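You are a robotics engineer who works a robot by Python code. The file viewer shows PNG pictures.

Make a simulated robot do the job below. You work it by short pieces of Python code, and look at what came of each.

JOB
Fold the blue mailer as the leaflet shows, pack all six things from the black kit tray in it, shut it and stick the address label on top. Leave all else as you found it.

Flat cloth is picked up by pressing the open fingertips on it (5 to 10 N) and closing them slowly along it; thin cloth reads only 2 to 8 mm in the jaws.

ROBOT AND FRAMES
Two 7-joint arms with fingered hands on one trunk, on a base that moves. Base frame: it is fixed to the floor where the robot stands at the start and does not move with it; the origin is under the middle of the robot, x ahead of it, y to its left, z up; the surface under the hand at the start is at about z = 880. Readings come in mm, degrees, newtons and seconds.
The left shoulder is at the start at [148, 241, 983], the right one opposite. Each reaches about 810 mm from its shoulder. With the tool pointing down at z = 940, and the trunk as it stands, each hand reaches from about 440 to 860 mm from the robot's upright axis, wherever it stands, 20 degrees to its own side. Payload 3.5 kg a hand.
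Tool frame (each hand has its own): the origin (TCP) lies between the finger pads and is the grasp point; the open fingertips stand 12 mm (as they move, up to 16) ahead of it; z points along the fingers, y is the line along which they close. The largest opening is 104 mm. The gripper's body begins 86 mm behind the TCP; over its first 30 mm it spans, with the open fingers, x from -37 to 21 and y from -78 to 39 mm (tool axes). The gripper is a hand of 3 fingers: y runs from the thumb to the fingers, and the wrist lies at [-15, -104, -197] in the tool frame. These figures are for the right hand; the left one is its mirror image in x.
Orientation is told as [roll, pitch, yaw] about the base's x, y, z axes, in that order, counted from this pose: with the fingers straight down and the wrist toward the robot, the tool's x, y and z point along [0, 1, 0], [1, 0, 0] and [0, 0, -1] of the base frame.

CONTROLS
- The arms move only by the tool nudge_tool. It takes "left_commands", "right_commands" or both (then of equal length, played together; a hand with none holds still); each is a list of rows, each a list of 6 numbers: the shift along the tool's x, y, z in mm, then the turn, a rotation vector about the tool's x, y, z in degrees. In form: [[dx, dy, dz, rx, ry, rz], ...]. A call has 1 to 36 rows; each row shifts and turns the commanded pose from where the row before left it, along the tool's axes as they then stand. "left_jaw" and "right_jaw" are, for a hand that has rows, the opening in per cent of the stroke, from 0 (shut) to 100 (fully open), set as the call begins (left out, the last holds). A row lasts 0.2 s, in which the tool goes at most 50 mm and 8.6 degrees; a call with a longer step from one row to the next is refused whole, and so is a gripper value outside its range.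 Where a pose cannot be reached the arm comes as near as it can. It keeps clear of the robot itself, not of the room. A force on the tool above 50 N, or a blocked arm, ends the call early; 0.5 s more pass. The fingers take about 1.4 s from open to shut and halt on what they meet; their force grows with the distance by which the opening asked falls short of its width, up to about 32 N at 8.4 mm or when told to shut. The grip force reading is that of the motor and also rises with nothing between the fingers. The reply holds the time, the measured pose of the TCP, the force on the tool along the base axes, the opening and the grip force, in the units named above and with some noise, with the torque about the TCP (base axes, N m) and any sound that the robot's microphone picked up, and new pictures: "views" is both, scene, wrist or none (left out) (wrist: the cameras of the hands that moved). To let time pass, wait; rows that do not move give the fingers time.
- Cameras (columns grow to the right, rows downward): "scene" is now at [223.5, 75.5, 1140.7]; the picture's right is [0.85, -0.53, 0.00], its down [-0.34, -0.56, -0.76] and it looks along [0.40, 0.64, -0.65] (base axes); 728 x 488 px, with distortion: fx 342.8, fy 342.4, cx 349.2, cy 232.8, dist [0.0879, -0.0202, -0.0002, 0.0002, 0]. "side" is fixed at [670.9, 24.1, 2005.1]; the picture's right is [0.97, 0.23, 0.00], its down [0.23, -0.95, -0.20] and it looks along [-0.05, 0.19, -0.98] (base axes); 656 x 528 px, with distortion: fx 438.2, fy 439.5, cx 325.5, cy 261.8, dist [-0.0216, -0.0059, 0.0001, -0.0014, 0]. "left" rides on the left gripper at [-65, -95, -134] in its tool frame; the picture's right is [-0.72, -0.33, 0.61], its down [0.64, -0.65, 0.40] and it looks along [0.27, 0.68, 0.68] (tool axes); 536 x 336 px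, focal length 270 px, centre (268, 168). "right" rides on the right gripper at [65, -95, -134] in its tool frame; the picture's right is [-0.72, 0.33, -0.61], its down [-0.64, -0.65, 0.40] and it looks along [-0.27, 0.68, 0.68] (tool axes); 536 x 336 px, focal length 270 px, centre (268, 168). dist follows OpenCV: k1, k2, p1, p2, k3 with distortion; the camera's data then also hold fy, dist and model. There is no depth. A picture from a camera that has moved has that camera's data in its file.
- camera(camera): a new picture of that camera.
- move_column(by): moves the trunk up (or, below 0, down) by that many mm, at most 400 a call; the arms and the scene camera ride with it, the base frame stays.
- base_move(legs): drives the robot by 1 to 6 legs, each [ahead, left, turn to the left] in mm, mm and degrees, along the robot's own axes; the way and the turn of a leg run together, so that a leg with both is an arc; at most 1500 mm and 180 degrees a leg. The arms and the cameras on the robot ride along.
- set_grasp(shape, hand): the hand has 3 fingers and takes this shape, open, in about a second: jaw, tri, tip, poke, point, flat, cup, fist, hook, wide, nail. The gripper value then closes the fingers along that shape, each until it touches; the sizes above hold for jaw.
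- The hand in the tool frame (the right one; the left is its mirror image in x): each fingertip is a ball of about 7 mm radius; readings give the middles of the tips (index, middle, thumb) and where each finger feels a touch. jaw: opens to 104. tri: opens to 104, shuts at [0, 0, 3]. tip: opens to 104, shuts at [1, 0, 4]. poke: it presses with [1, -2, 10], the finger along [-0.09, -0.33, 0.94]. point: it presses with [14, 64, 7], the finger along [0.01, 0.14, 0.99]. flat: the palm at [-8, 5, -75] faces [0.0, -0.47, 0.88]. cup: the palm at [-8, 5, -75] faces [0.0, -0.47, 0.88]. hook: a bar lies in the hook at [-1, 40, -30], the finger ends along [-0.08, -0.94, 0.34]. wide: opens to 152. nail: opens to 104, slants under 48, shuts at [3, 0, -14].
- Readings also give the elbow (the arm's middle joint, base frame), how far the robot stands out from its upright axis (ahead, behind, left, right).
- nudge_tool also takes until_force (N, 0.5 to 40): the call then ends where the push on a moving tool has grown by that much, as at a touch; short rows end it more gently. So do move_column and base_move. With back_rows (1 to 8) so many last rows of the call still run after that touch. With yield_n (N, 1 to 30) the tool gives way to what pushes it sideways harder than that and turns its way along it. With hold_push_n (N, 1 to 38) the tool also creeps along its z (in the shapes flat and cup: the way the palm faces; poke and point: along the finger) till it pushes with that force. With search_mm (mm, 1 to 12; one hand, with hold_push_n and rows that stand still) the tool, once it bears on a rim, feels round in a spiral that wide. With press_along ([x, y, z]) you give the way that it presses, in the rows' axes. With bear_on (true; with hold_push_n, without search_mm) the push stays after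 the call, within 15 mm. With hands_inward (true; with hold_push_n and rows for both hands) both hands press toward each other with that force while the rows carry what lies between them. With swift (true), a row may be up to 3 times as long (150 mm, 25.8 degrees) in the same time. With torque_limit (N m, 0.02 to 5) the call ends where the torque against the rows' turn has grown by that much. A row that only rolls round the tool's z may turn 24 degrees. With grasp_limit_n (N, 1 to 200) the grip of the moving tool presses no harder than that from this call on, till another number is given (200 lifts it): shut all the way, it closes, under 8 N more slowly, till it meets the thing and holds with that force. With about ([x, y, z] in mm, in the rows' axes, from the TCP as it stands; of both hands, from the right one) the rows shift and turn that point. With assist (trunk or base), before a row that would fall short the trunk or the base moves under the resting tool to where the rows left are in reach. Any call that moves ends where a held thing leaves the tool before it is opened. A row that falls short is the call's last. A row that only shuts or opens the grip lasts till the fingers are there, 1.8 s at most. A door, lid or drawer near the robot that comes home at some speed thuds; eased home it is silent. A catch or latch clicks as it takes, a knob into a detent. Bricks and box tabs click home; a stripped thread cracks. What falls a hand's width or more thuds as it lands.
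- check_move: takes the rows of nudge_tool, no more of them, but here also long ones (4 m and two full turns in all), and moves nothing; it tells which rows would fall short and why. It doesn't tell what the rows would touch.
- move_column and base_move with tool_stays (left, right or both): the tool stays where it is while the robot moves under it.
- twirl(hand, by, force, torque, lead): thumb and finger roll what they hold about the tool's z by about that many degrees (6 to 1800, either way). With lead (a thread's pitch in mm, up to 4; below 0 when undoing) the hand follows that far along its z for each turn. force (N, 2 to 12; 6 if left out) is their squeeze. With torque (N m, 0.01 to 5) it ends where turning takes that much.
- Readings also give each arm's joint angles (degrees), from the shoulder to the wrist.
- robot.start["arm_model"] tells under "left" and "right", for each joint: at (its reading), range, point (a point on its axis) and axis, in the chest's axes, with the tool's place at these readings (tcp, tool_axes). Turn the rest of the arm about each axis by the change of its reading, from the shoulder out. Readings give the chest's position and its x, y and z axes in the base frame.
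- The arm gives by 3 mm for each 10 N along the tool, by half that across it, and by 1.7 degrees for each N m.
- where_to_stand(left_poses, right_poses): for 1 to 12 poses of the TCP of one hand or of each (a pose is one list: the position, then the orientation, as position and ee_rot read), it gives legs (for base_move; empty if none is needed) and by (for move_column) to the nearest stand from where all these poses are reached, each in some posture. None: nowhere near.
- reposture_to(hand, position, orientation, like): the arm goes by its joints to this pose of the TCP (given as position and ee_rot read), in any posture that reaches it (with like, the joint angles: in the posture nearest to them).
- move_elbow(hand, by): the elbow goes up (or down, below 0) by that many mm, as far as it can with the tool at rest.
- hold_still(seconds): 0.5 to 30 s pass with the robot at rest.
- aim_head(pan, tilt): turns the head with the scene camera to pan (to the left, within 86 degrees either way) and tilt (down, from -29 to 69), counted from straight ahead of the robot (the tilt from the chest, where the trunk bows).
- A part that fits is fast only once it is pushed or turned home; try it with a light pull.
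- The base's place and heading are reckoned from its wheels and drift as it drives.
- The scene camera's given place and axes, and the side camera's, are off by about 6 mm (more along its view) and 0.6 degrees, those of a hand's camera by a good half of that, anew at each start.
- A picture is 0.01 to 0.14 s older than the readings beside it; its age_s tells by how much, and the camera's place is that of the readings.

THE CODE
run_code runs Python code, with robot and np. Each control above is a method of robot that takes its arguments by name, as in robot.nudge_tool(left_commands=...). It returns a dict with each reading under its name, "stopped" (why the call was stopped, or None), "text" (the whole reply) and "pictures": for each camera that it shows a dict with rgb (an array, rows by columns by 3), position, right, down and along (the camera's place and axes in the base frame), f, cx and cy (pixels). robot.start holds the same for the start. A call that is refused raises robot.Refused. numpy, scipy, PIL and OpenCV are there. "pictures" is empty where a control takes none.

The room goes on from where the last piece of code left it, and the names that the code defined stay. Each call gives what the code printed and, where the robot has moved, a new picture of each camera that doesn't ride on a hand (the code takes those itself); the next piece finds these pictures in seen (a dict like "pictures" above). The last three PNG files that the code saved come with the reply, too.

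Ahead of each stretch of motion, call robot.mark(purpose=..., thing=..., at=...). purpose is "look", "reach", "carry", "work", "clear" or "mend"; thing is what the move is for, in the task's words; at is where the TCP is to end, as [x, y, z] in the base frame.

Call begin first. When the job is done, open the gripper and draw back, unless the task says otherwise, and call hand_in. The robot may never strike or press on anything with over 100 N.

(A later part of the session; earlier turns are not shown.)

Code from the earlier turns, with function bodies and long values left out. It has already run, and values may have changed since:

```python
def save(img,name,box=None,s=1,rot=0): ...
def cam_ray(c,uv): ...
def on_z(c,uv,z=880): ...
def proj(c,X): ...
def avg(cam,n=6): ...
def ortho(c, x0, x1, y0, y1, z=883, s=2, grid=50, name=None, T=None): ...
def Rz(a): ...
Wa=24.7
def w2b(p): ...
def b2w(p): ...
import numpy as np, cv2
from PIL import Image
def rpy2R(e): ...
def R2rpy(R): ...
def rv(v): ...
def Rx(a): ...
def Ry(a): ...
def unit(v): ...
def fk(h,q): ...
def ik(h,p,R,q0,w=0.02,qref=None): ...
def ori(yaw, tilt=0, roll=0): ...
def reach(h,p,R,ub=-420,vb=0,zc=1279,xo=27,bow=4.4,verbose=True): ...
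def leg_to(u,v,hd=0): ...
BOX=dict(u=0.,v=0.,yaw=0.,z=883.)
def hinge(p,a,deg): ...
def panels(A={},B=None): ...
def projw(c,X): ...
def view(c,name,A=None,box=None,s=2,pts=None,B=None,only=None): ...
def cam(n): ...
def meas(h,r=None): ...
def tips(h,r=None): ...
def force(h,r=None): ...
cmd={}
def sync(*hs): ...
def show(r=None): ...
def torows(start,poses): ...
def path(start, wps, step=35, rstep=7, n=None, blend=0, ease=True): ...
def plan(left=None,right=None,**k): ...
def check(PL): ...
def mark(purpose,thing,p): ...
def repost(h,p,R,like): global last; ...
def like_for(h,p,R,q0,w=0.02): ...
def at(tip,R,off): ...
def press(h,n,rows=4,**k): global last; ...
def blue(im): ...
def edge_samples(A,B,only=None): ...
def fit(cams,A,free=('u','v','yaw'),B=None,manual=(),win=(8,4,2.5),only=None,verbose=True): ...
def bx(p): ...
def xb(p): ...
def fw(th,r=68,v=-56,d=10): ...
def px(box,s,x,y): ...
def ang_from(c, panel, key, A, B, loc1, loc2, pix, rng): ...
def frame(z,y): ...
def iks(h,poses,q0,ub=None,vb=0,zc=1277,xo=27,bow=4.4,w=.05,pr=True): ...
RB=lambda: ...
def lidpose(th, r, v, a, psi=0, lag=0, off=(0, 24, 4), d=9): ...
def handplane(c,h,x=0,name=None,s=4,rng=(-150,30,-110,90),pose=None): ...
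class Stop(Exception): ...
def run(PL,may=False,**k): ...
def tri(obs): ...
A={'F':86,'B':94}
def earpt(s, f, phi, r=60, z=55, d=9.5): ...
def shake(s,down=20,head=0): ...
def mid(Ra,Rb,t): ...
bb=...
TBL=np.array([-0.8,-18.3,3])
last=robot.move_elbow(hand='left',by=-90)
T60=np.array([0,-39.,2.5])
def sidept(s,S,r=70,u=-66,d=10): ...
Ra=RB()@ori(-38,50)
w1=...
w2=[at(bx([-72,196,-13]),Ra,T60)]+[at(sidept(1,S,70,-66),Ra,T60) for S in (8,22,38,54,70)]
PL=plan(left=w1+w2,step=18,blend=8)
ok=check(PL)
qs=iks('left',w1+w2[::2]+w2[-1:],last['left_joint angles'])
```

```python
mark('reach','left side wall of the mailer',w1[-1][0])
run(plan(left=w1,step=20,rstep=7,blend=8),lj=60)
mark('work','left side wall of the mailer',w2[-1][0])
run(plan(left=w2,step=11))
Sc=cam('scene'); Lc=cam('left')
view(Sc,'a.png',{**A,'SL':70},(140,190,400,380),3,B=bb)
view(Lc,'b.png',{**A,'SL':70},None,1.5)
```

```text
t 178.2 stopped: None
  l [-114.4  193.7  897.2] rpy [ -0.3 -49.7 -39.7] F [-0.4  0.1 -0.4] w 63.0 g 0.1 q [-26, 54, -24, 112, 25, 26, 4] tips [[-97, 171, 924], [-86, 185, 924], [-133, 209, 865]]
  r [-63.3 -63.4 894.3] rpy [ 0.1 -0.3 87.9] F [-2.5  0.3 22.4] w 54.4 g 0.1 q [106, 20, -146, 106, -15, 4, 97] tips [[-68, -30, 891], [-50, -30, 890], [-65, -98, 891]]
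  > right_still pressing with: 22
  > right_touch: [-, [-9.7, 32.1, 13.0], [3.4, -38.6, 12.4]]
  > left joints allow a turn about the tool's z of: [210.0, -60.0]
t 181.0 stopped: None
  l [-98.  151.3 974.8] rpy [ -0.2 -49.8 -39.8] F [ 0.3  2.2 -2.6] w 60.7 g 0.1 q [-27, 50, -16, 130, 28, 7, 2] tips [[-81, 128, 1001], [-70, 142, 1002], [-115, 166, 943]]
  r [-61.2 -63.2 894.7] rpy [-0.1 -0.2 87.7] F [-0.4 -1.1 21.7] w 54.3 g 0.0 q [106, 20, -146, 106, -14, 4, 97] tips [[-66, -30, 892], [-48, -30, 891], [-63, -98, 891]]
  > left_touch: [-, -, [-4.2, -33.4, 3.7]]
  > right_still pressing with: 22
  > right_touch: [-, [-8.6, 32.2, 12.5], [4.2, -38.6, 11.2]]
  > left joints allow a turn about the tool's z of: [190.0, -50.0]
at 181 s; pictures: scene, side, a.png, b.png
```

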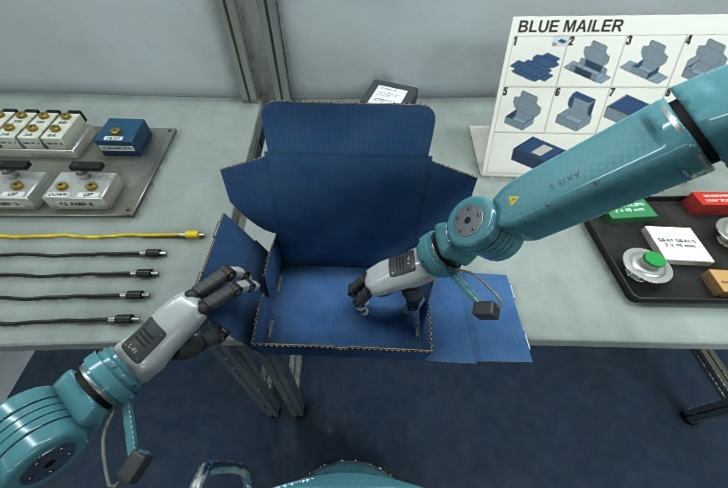

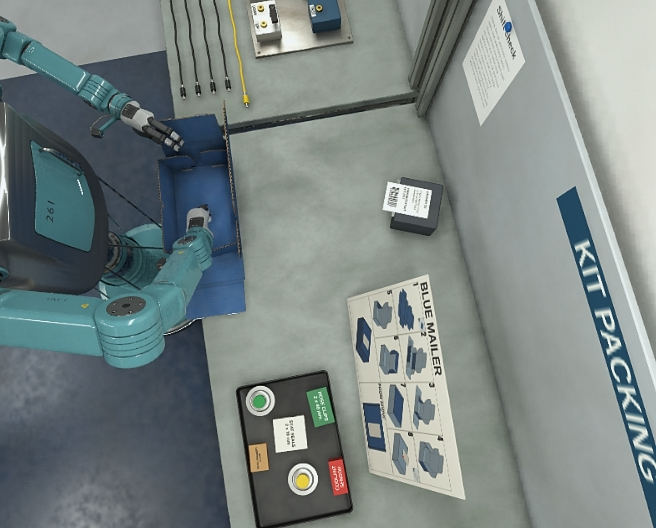

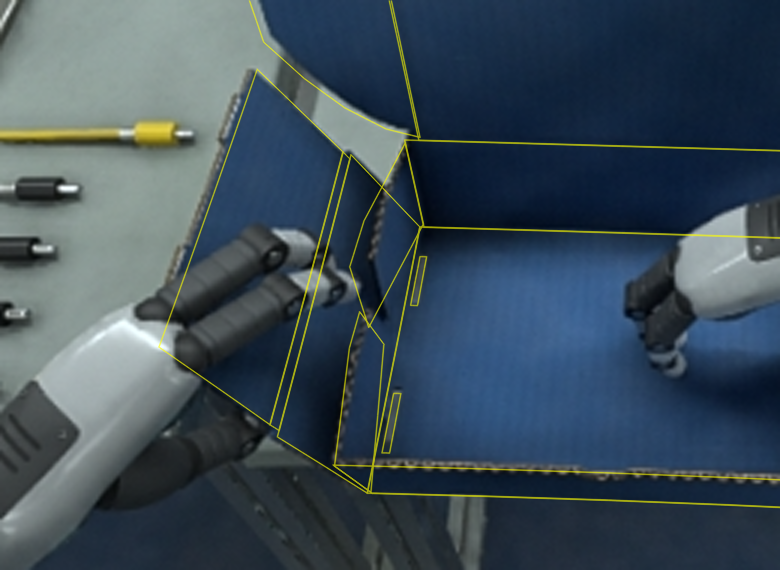

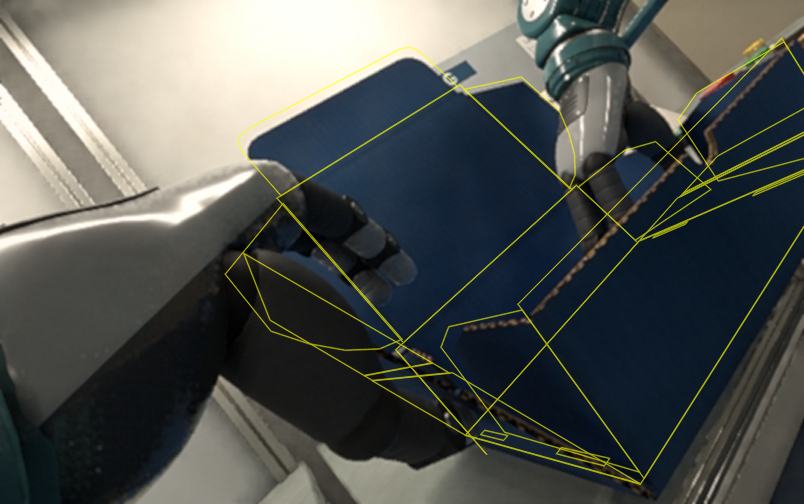

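```python
FL=np.array([2.7,36.5,4.]); Rb=lambda t: RB()@ori(-90,t)
w1=[at(sidept(1,50,70,-68),Ra,T60),at(sidept(1,30,72,-76),Ra,T60),at(bx([-122,222,28]),Ra,T60),at(bx([-92,268,82]),RB()@ori(-65,44),FL),at(bx([-50,284,72]),Rb(40),FL),at(bx([0,280,66]),Rb(40),FL)]
PL=plan(left=w1,step=22,rstep=7,blend=10); ok=check(PL)
qs=iks('left',PL['left'][::3],last['left_joint angles']);
if ok:
    mark('reach','left inner panel of the mailer',w1[-1][0])
    run(PL,lj=55)
    Sc=cam('scene'); Lc=cam('left'); D=cam('side')
    a1,b1=fit([Sc],{**A,'SL':38},free=('SL',),B=bb,only=['IL'],win=(10,5,3))
    view(Sc,'a.png',a1,(100,190,400,380),3,B=bb)
    view(Lc,'b.png',a1,None,1.5)
```

```text
check(17 rows): every row is in reach
[-28  52 -16 129  28   9   2] 0.0 elbow [-472  469 1100] wrist [-257  310 1017]
[-35  57 -14 123  27  22   4] 0.0 elbow [-481  486 1129] wrist [-282  347  989]
[-46  72  -8 118  27  37  10] 0.0 elbow [-450  523 1194] wrist [-287  411  997]
[-33  83 -15 102   7  55  36] 0.1 elbow [-397  536 1228] wrist [-222  499 1012]
[  9  68 -31  82 -27  77  64] 0.1 elbow [-358  512 1155] wrist [-114  524 1018]
[ 30  56 -39  62 -39  91  69] 0.1 elbow [-291  477 1122] wrist [ -37  522 1014]
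t 184.9 stopped: None
  l [-47.3 314.9 926.8] rpy [ -0.3 -40.2 -91.6] F [ 0.1 -0.3 -0.5] w 56.8 g 0.1 q [32, 53, -38, 58, -42, 93, 70] tips [[-54, 285, 946], [-38, 285, 947], [-47, 341, 901]]
  r [-61.4 -62.4 894.6] rpy [ 0.  -0.4 87.8] F [ 1.2 -2.3 21.6] w 53.7 g 0.1 q [106, 21, -145, 106, -15, 4, 96] tips [[-66, -29, 892], [-48, -29, 891], [-63, -98, 892]]
  > right_still pressing with: 22
  > right_touch: [[9.7, 35.4, 11.7], [-8.6, 33.1, 12.3], [3.8, -39.5, 11.2]]
  > left joints allow a turn about the tool's z of: [250.0, -80.0]
fit {'SL': 34.2} n [20] med 0.28
at 185 s; pictures: scene, side, a.png, b.png
```

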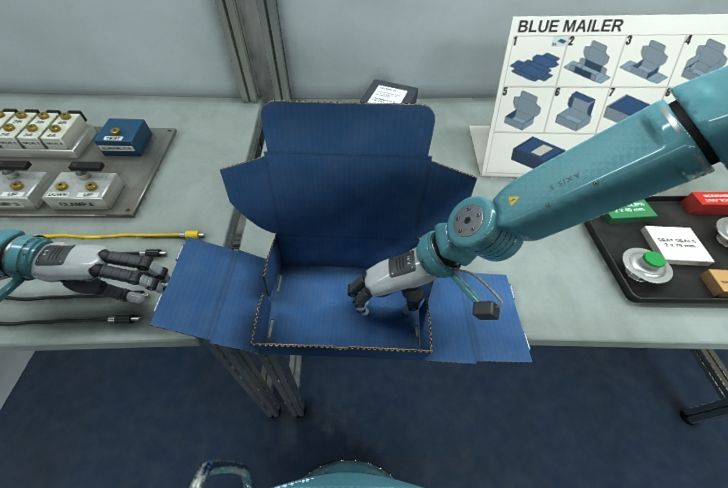

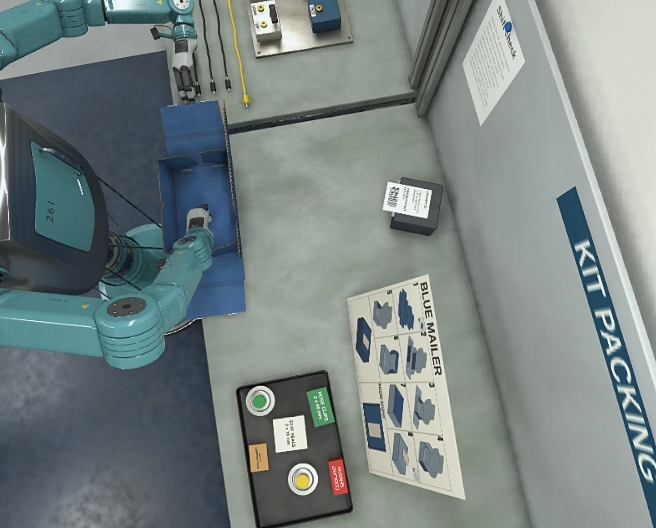

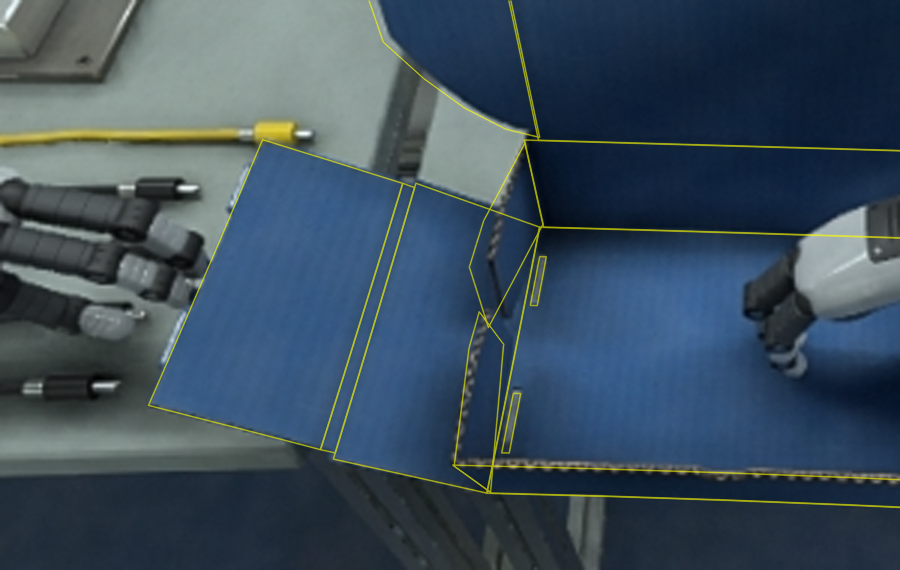

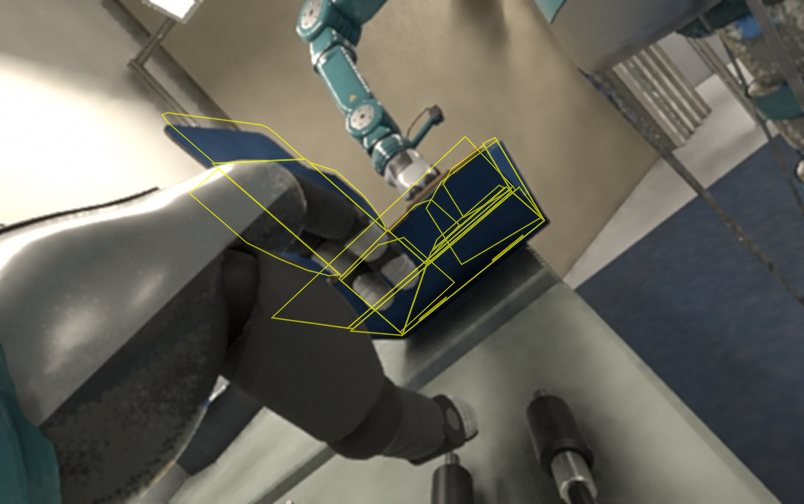

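```python
FL=np.array(last['left_fingertips'][:2]).mean(0); print(FL,last['left_fingertips'])
ROLL=[(262,69,40),(232,98,40),(196,122,38),(160,131,35),(127,128,32),(98,119,28),(78,103,25),(69,84,20)]
w=[at(bx([0,v,z]),Rb(t),FL) for v,z,t in ROLL]
PL=plan(left=w,step=11,rstep=4,blend=8); ok=check(PL)
qs=iks('left',w[::2]+w[-1:],last['left_joint angles']);
if ok:
    mark('work','left inner panel of the mailer',w[-1][0])
    run(PL)
    Sc=cam('scene'); Lc=cam('left'); D=cam('side'); Rc=cam('right')
    a1={**A,'SL':88,'PL':48,'IL':48,'eBL':90,'eFL':90}
    view(Sc,'a.png',a1,(140,190,400,380),3.5,B=bb)
    view(Rc,'b.png',None,None,2); view(Lc,'c.png',None,None,1.5)
```

```text
[ 2.05 35.2   4.2 ] [[-6.2, 35.2, 4.5], [10.3, 35.2, 3.9], [-0.2, -36.7, 2.7]]
check(26 rows): every row is in reach
[ 31  53 -38  64 -41  89  72] 0.0 elbow [-286  470 1116] wrist [ -26  502 1017]
[ 30  58 -37  87 -42  74  85] 0.1 elbow [-298  485 1132] wrist [ -28  434 1078]
[ 34  56 -42 100 -53  63 100] 0.0 elbow [-282  477 1129] wrist [ -31  356 1108]
[ 39  51 -49 105 -67  57 112] 0.0 elbow [-259  458 1119] wrist [ -33  294 1110]
[ 41  49 -53 105 -74  56 118] 0.0 elbow [-249  451 1118] wrist [ -34  273 1109]
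t 190.6 stopped: None
  l [-54.5 109.1 959.8] rpy [ -0.1 -20.5 -91.6] F [0.5 2.7 5.3] w 57.5 g 0.0 q [43, 50, -55, 105, -73, 55, 117] tips [[-62, 74, 969], [-45, 73, 970], [-54, 142, 944]]
  r [-61.7 -62.1 894.9] rpy [ 0.  -0.2 87.9] F [-0.5 -1.9 22.2] w 54.0 g 0.0 q [106, 20, -146, 106, -15, 4, 97] tips [[-66, -29, 892], [-49, -28, 891], [-63, -97, 892]]
  > left_touch: [-, [10.7, 35.5, 10.9], -]
  > right_still pressing with: 22
  > right_touch: [-, [-8.9, 32.9, 11.6], [4.1, -39.2, 11.5]]
  > left joints allow a turn about the tool's z of: [360.0, -30.0]
at 191 s; pictures: scene, side, a.png, b.png, c.png
```

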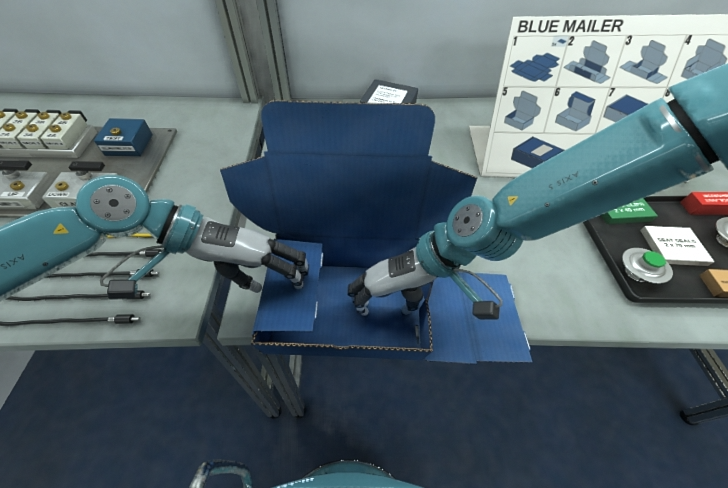

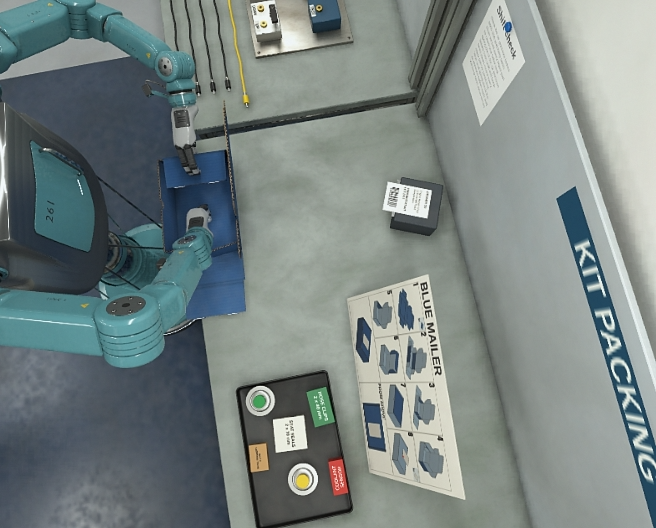

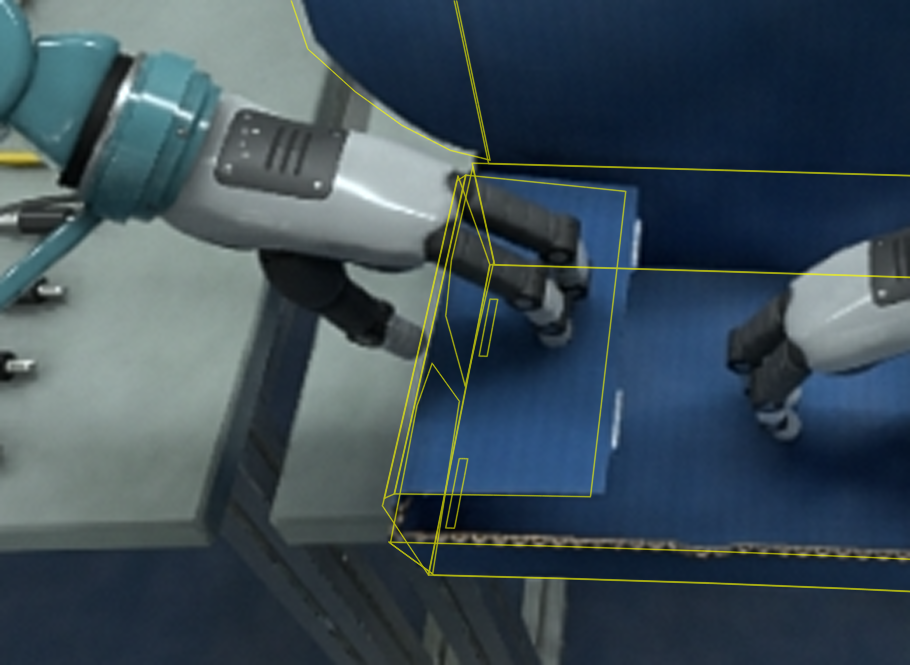

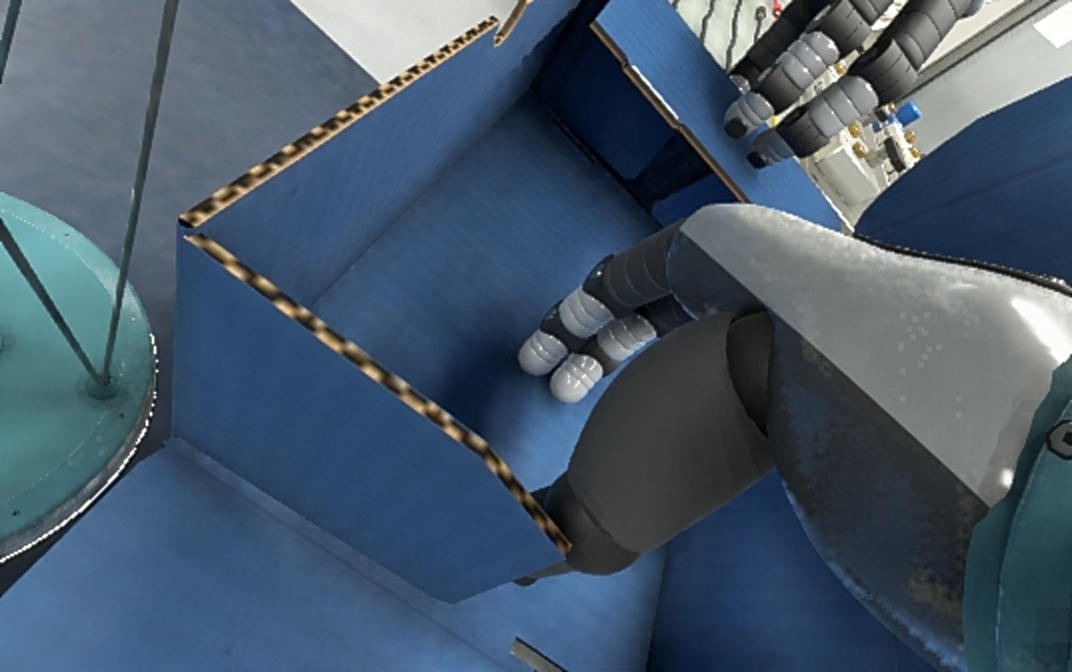

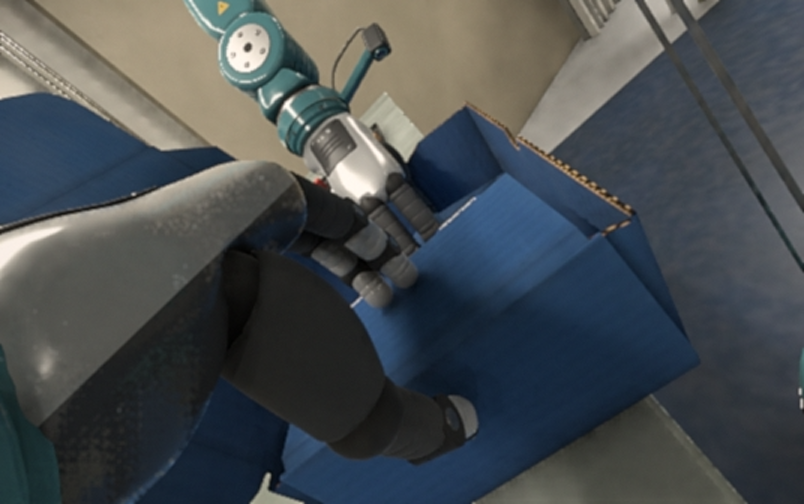

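```python
def yo(j): return 7.3+j*0.515
mark('work','left inner panel of the mailer',bx([0,120,36]))
for j,v,z,t,n in [(48,72,62,10,3),(38,82,48,3,2),(25,95,38,0,2)]:
    run(plan(left=[at(bx([0,v,z]),Rb(t),[2,yo(j),4])],n=n,ease=False),lj=j,quiet=True)
    print(j,np.round(xb(tips('left'))).tolist(),np.round(force('left'),1),last['left_grasp_force'],[l for l in last['text'].split('\n') if 'left_touch' in l or 'sound' in l or 'heard' in l])
Sc=cam('scene'); Lc=cam('left'); Rc=cam('right')
view(Sc,'a.png',None,(160,190,400,380),3.5,B=bb)
view(Rc,'b.png',None,(180,0,460,200),3.5)
```

```text
48 [[-8.0, 75.0, 61.0], [9.0, 72.0, 62.0], [-2.0, 133.0, 52.0]] [1.1 1.5 2.1] 1.7 ['left_touch: [[-6.0, 26.4, 8.4], -, [0.0, -22.8, 3.8]]']
38 [[-6.0, 84.0, 48.0], [11.0, 82.0, 48.0], [-1.0, 132.0, 47.0]] [0.3 2.6 2. ] 9.4 ['left_touch: [[-6.0, 21.3, 7.8], [10.9, 21.2, 6.8], [0.7, -18.6, 2.0]]']
25 [[-7.0, 94.0, 42.0], [11.0, 93.0, 42.0], [-2.0, 132.0, 42.0]] [-2.1  2.5 12. ] 19.5 ['left_touch: [[-6.1, 16.2, 5.1], [12.8, 18.4, 7.8], [-0.3, -13.1, 1.1]]']
at 194 s; pictures: scene, side, a.png, b.png
```

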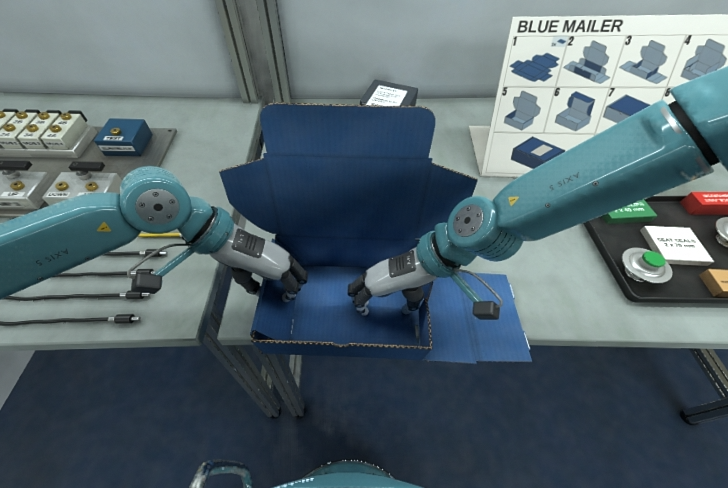

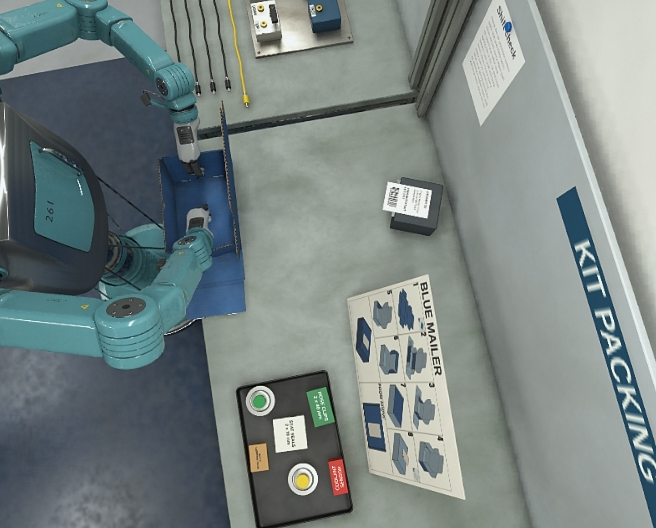

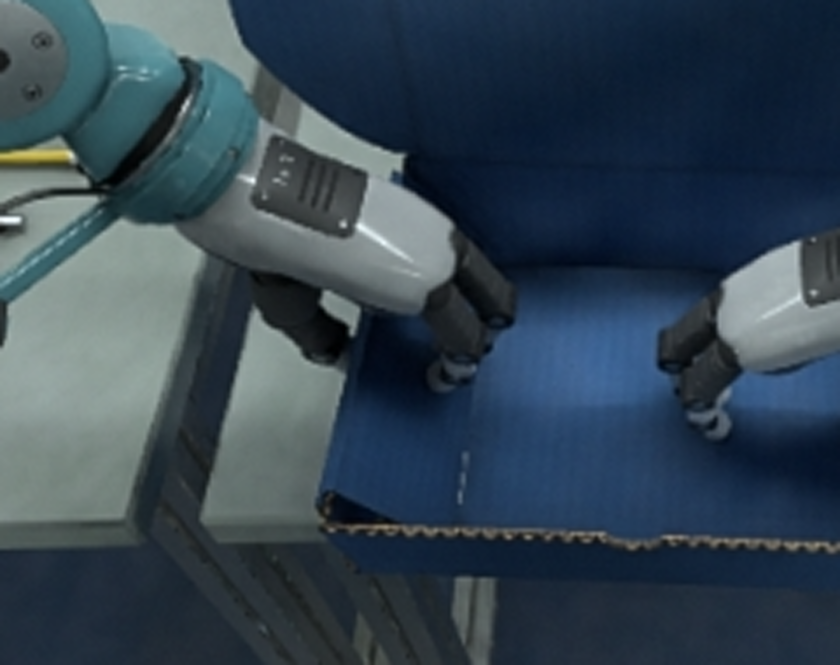

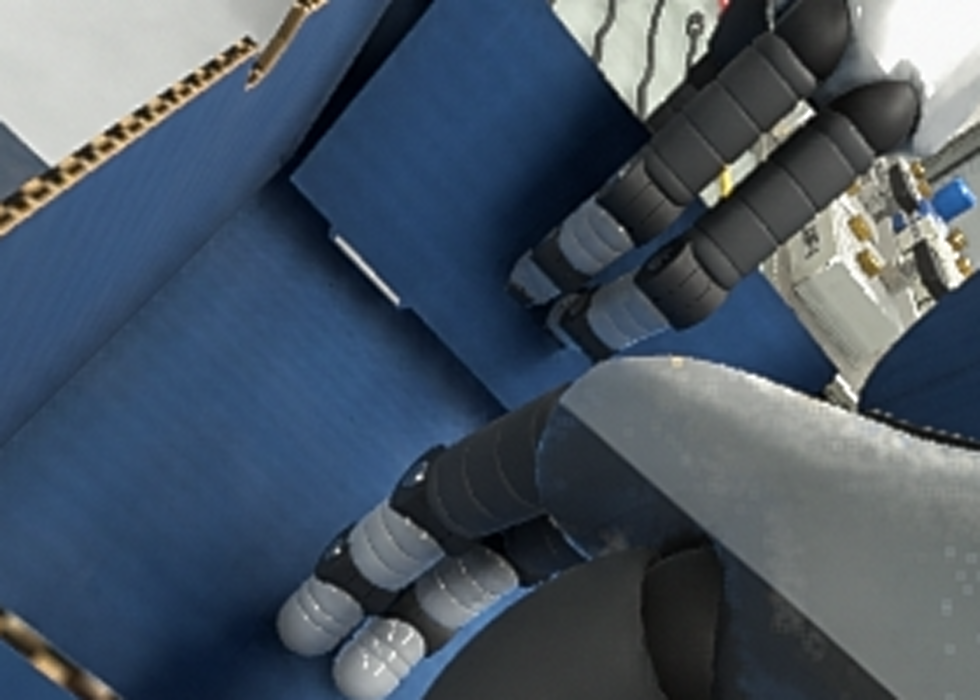

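```python
Sc=avg('scene',3); Rc=avg('right',3); Lc=avg('left',3); D=avg('side',3)
for nm,s_,r_ in [('tab front end',(460,504),(337,236)),('tab back end',(466,452),(402,303))]:
    print(nm,np.round(xb(tri([(Sc,px((160,190),3.5,*s_)),(Rc,px((180,0),3.5,*r_))])),1))
def gam(c,g=0.6):
    c=dict(c); c['rgb']=(255*(c['rgb']/255.)**g).astype(np.uint8); return c
a1={**A,'SL':91,'PL':80,'IL':72,'eBL':92,'eFL':92,'F':85,'B':86}
view(gam(Rc),'b.png',a1,(150,0,430,200),3.5,only=['IL','F','bottom','slotL1','slotL-1'])
view(gam(Lc),'c.png',None,None,2)
view(gam(Sc),'a.png',None,(230,220,330,370),6)
```

```text
tab front end [-53.6  83.2  13.2]
tab back end [-28.   84.4  12.4]
at 194 s; pictures: b.png, c.png, a.png
```

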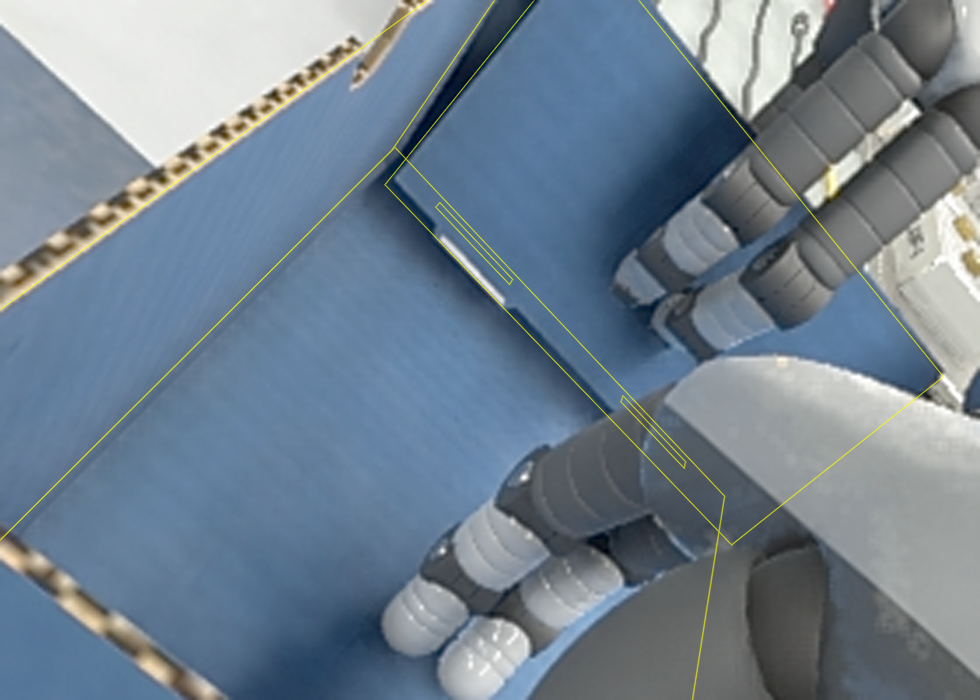

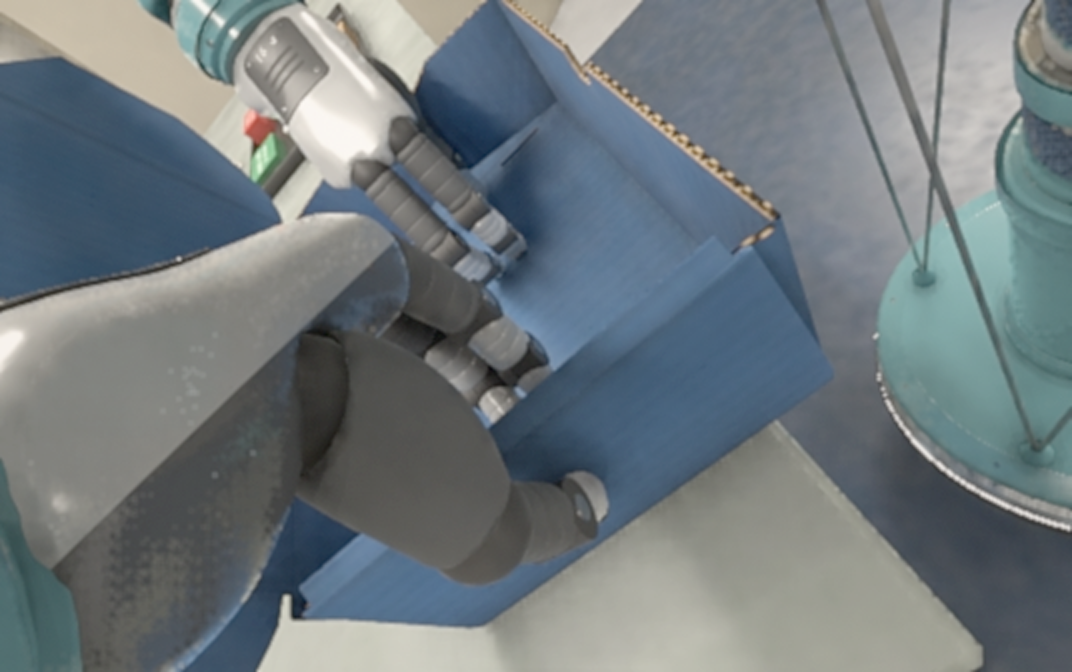

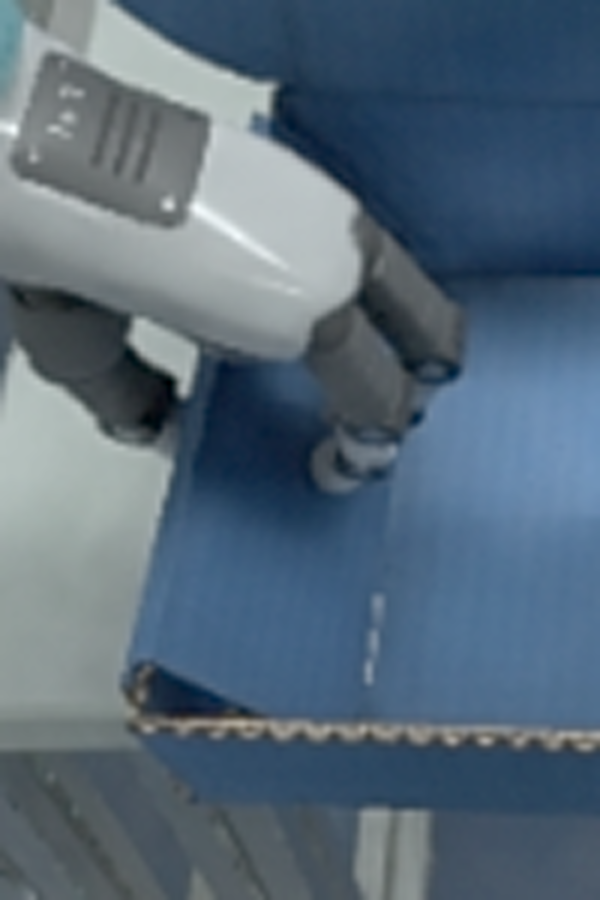

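```python
def rep(h): print(np.round(xb(tips(h))).tolist(),np.round(force(h),1),'w',last[h+'_gripper_width'],'g',last[h+'_grasp_force'],[l for l in last['text'].split('\n') if h+'_touch' in l or 'sound' in l or 'heard' in l or 'click' in l])
run(plan(left=[at(bx([0,104,41]),Rb(0),[2,yo(15),4])],n=2,ease=False),lj=15,quiet=True); rep('left')
Sc=cam('scene'); Lc=cam('left'); Rc=cam('right')
view(gam(Rc),'b.png',None,(150,0,430,200),3)
view(gam(Lc),'c.png',None,(120,60,460,336),2.5)
```

```text
[[-8.0, 98.0, 44.0], [10.0, 96.0, 44.0], [-2.0, 133.0, 45.0]] [ 0.  -3.3  6.9] w 26.5 g 26.4 ['left_touch: [[-5.6, 17.0, 4.5], [13.4, 18.6, 8.8], [0.7, -10.9, 0.7]]']
at 195 s; pictures: scene, side, b.png, c.png
```

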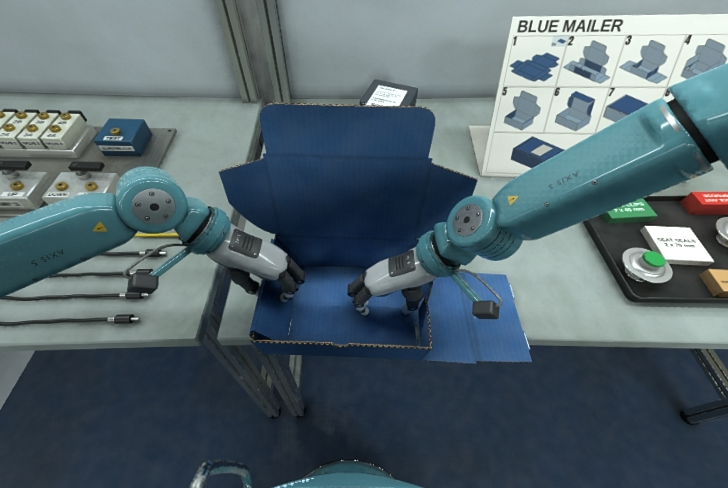

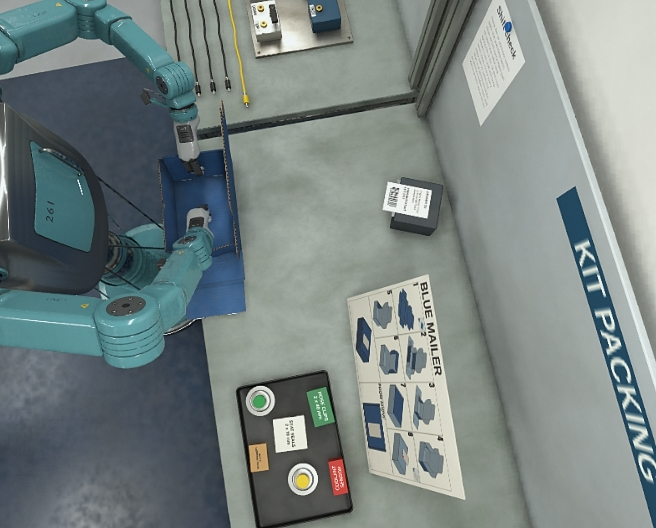

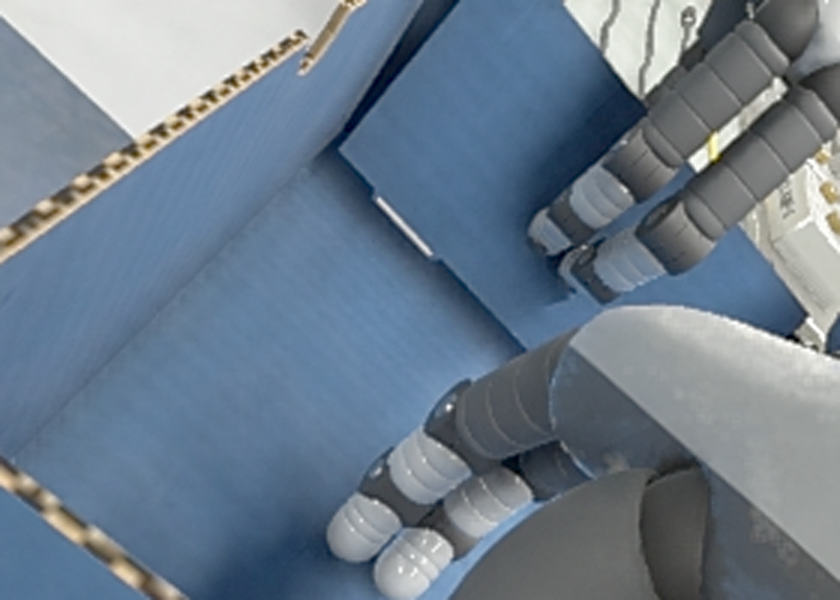

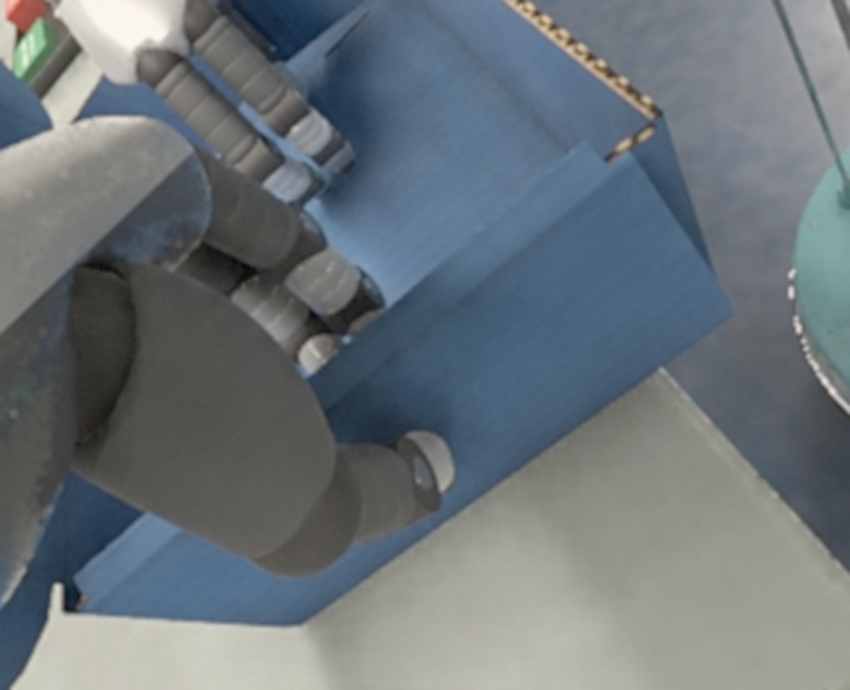

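```python
Sc=avg('scene',4); Rc=avg('right',4); Lc=avg('left',6); D=avg('side',4)
def on_box(c,uv,axis,val):
    d=(cam_ray(c,uv)@Rz(Wa))@RB(); o=xb(b2w(c['position'])); return o+d*((val-o[axis])/d[:,axis])[:,None]
def boxplane(c,axis,val,r1,r2,s=10,name=None,g=.6,grid=10):
    # picture up = z (or u if axis==2), left = +v (or +u if axis==1)
    def T(q):
        n=len(q); o=np.zeros((n,3)); o[:,axis]=val
        if axis==0: o[:,2]=q[:,0]; o[:,1]=q[:,1]
        elif axis==1: o[:,2]=q[:,0]; o[:,0]=q[:,1]
        else: o[:,0]=q[:,0]; o[:,1]=q[:,1]
        return w2b(o@RB().T+[BOX['u'],BOX['v'],BOX['z']])
    return ortho(gam(c,g),r1[0],r1[1],r2[0],r2[1],z=0,s=s,grid=grid,name=name,T=T)
view(gam(Lc),'a.png',None,(335,85,425,200),8)
view(gam(Lc),'b.png',None,(125,255,205,325),9)
print(np.round(on_box(Lc,[px((120,60),2.5,*p) for p in [(632,157),(610,161),(585,142),(731,312)]],0,-79),1))
print(np.round(on_box(Lc,[px((120,60),2.5,*p) for p in [(75,577),(85,597),(80,612),(302,626)]],0,79),1))
view(gam(Sc),'c.png',None,(235,300,315,365),10)
```

```text
[[-79.  157.  111.1]
 [-79.  139.4  91.9]
 [-79.  128.1  86.5]
 [-79.  151.3  49.7]]
[[ 79.  121.1  79.6]
 [ 79.  126.   77. ]
 [ 79.  129.9  78.5]
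 [ 79.  128.8  -0.9]]
at 195 s; pictures: a.png, b.png, c.png
```

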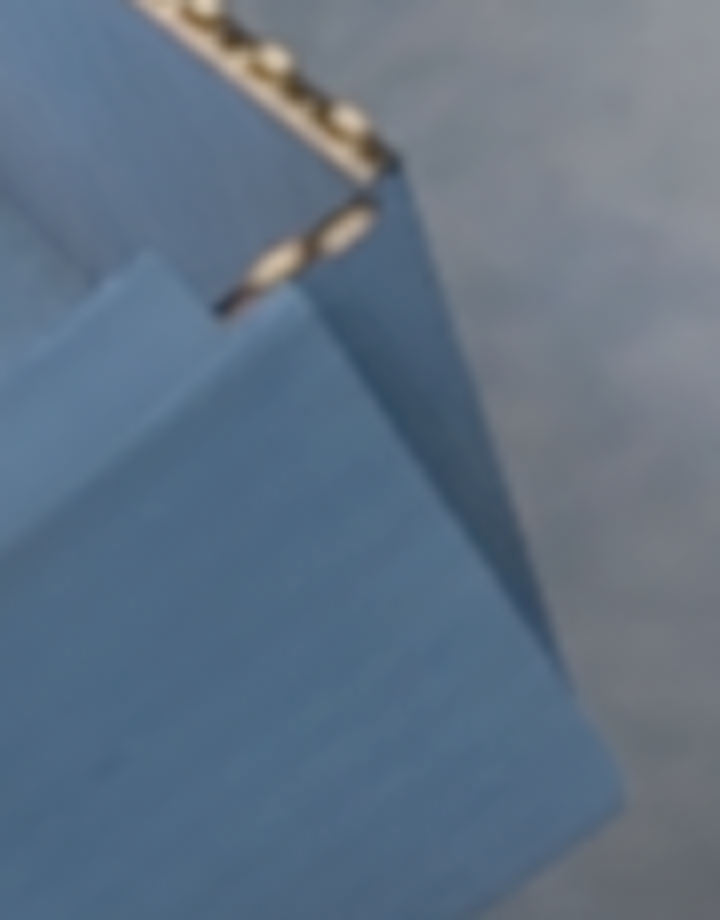

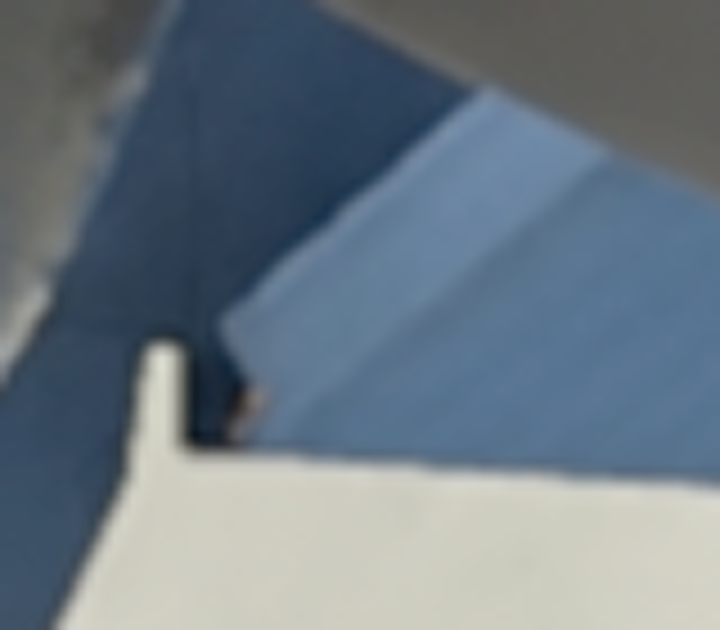

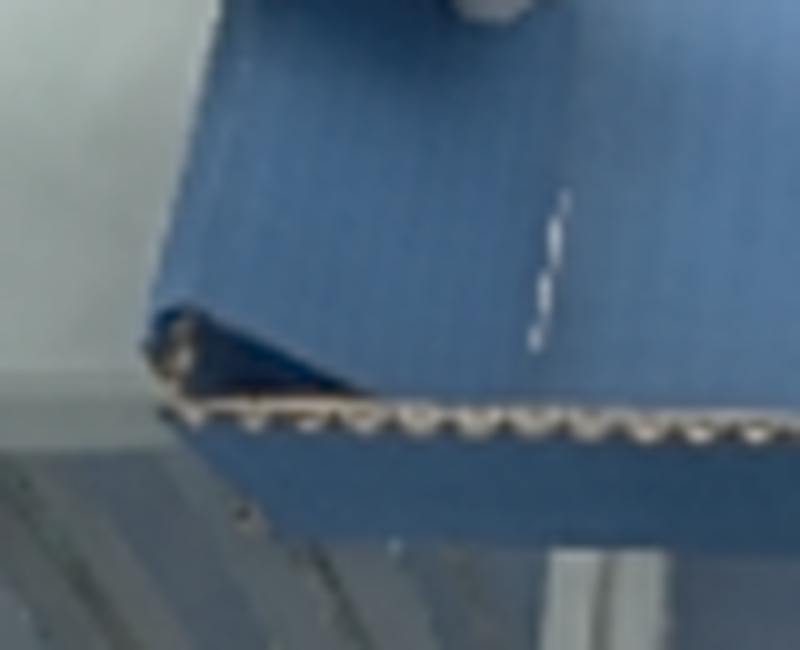

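```python
for nm,s_,r_ in [('tab front end',(533,348),(375,197)),('tab back end',(567,192),(433,255))]:
    print(nm,np.round(xb(tri([(Sc,px((235,300),10,*s_)),(Rc,px((150,0),3,*r_))])),1))
# floor reference seen by the same two cameras: front wall notch and corners
view(gam(Rc),'a.png',None,(240,20,380,140),7)
view(gam(Sc),'b.png',None,(250,225,330,305),10)
view(gam(D),'c.png',None,(150,135,245,200),10)
```

```text
tab front end [-55.3  88.1  10. ]
tab back end [-29.2  86.6  11. ]
at 195 s; pictures: a.png, b.png, c.png
```

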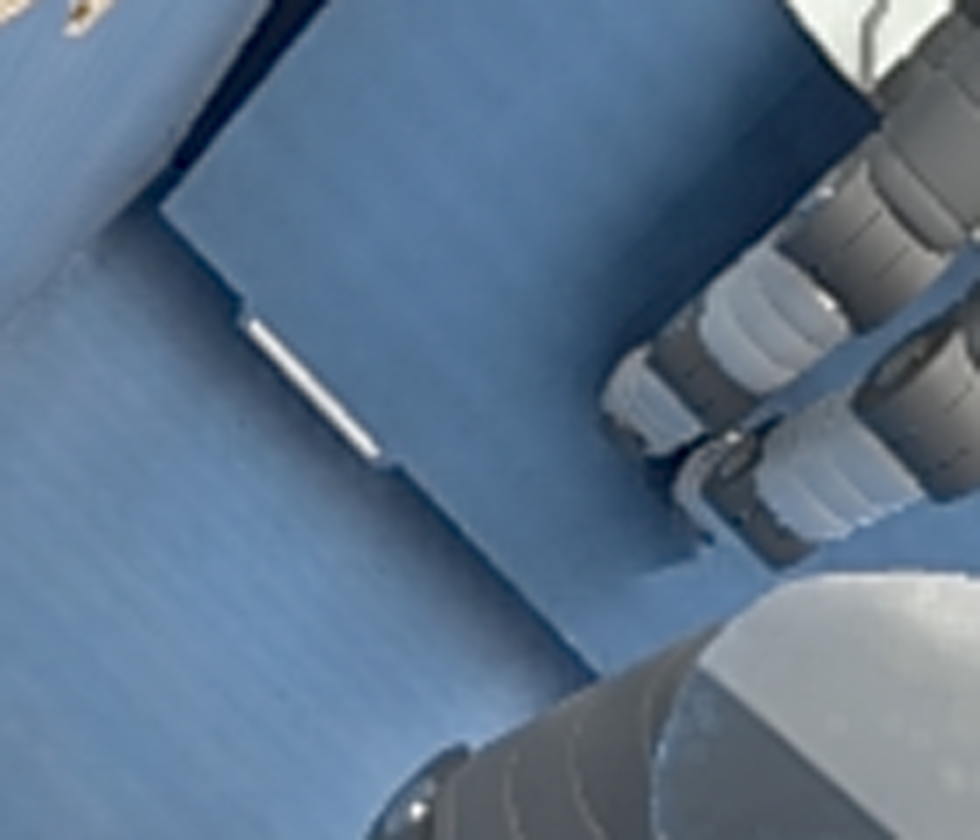

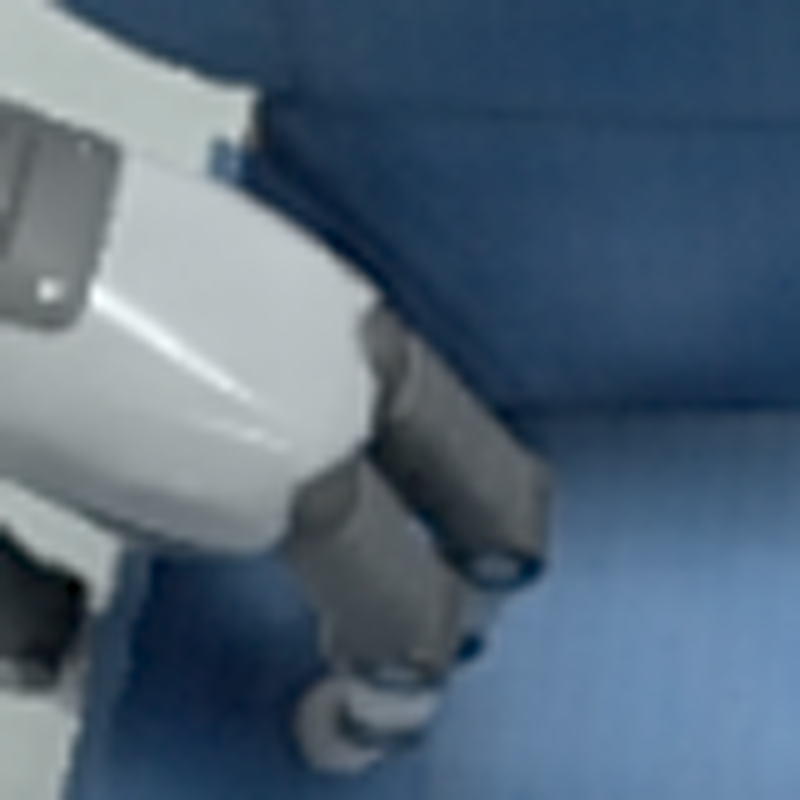

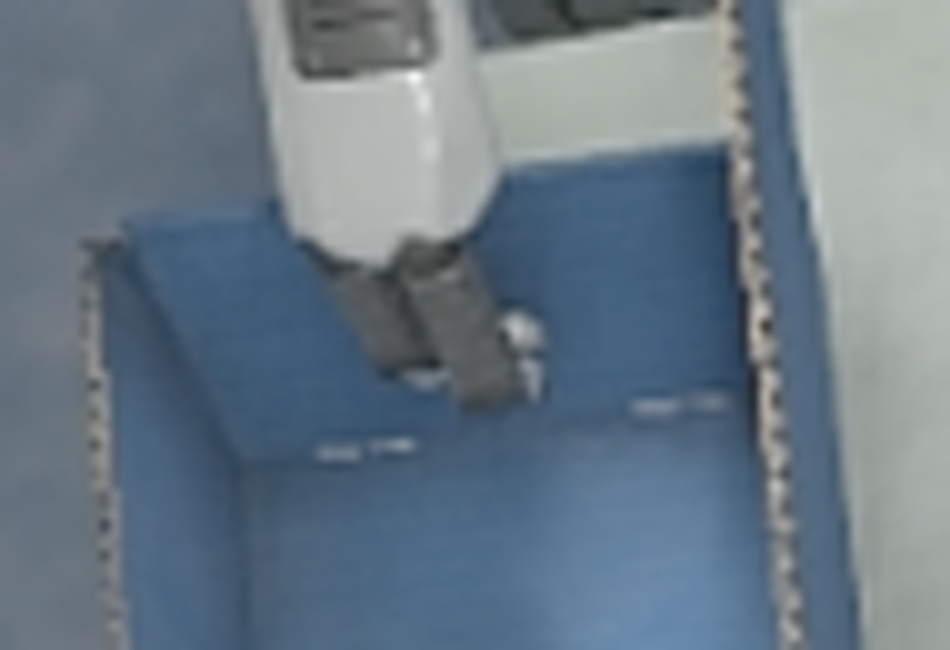

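```python
p0,R0_=cmd['left']
run({'left':[(p0+[0,1.5,-0.5],R0_),(p0+[0,3,-1],R0_),(p0+[0,3,-1],R0_),(p0+[0,3,-1],R0_),(p0+[0,3,-1],R0_)]},lj=0,quiet=True); rep('left')
print(last['left_fingertips'])
Sc=cam('scene'); Lc=cam('left'); Rc=cam('right')
view(gam(Rc),'b.png',None,(200,0,430,170),3.5)
```

```text
[[-7.0, 100.0, 42.0], [8.0, 99.0, 43.0], [-3.0, 134.0, 45.0]] [-0.  -4.8  5.4] w 24.8 g 31.4 ['left_touch: [[-4.8, 17.3, 5.3], [12.4, 18.0, 8.9], [0.0, -9.0, 0.8]]']
[[-4.3, 20.0, 4.1], [10.3, 21.3, 3.3], [-0.7, -14.0, 0.3]]
at 196 s; pictures: scene, side, b.png
```

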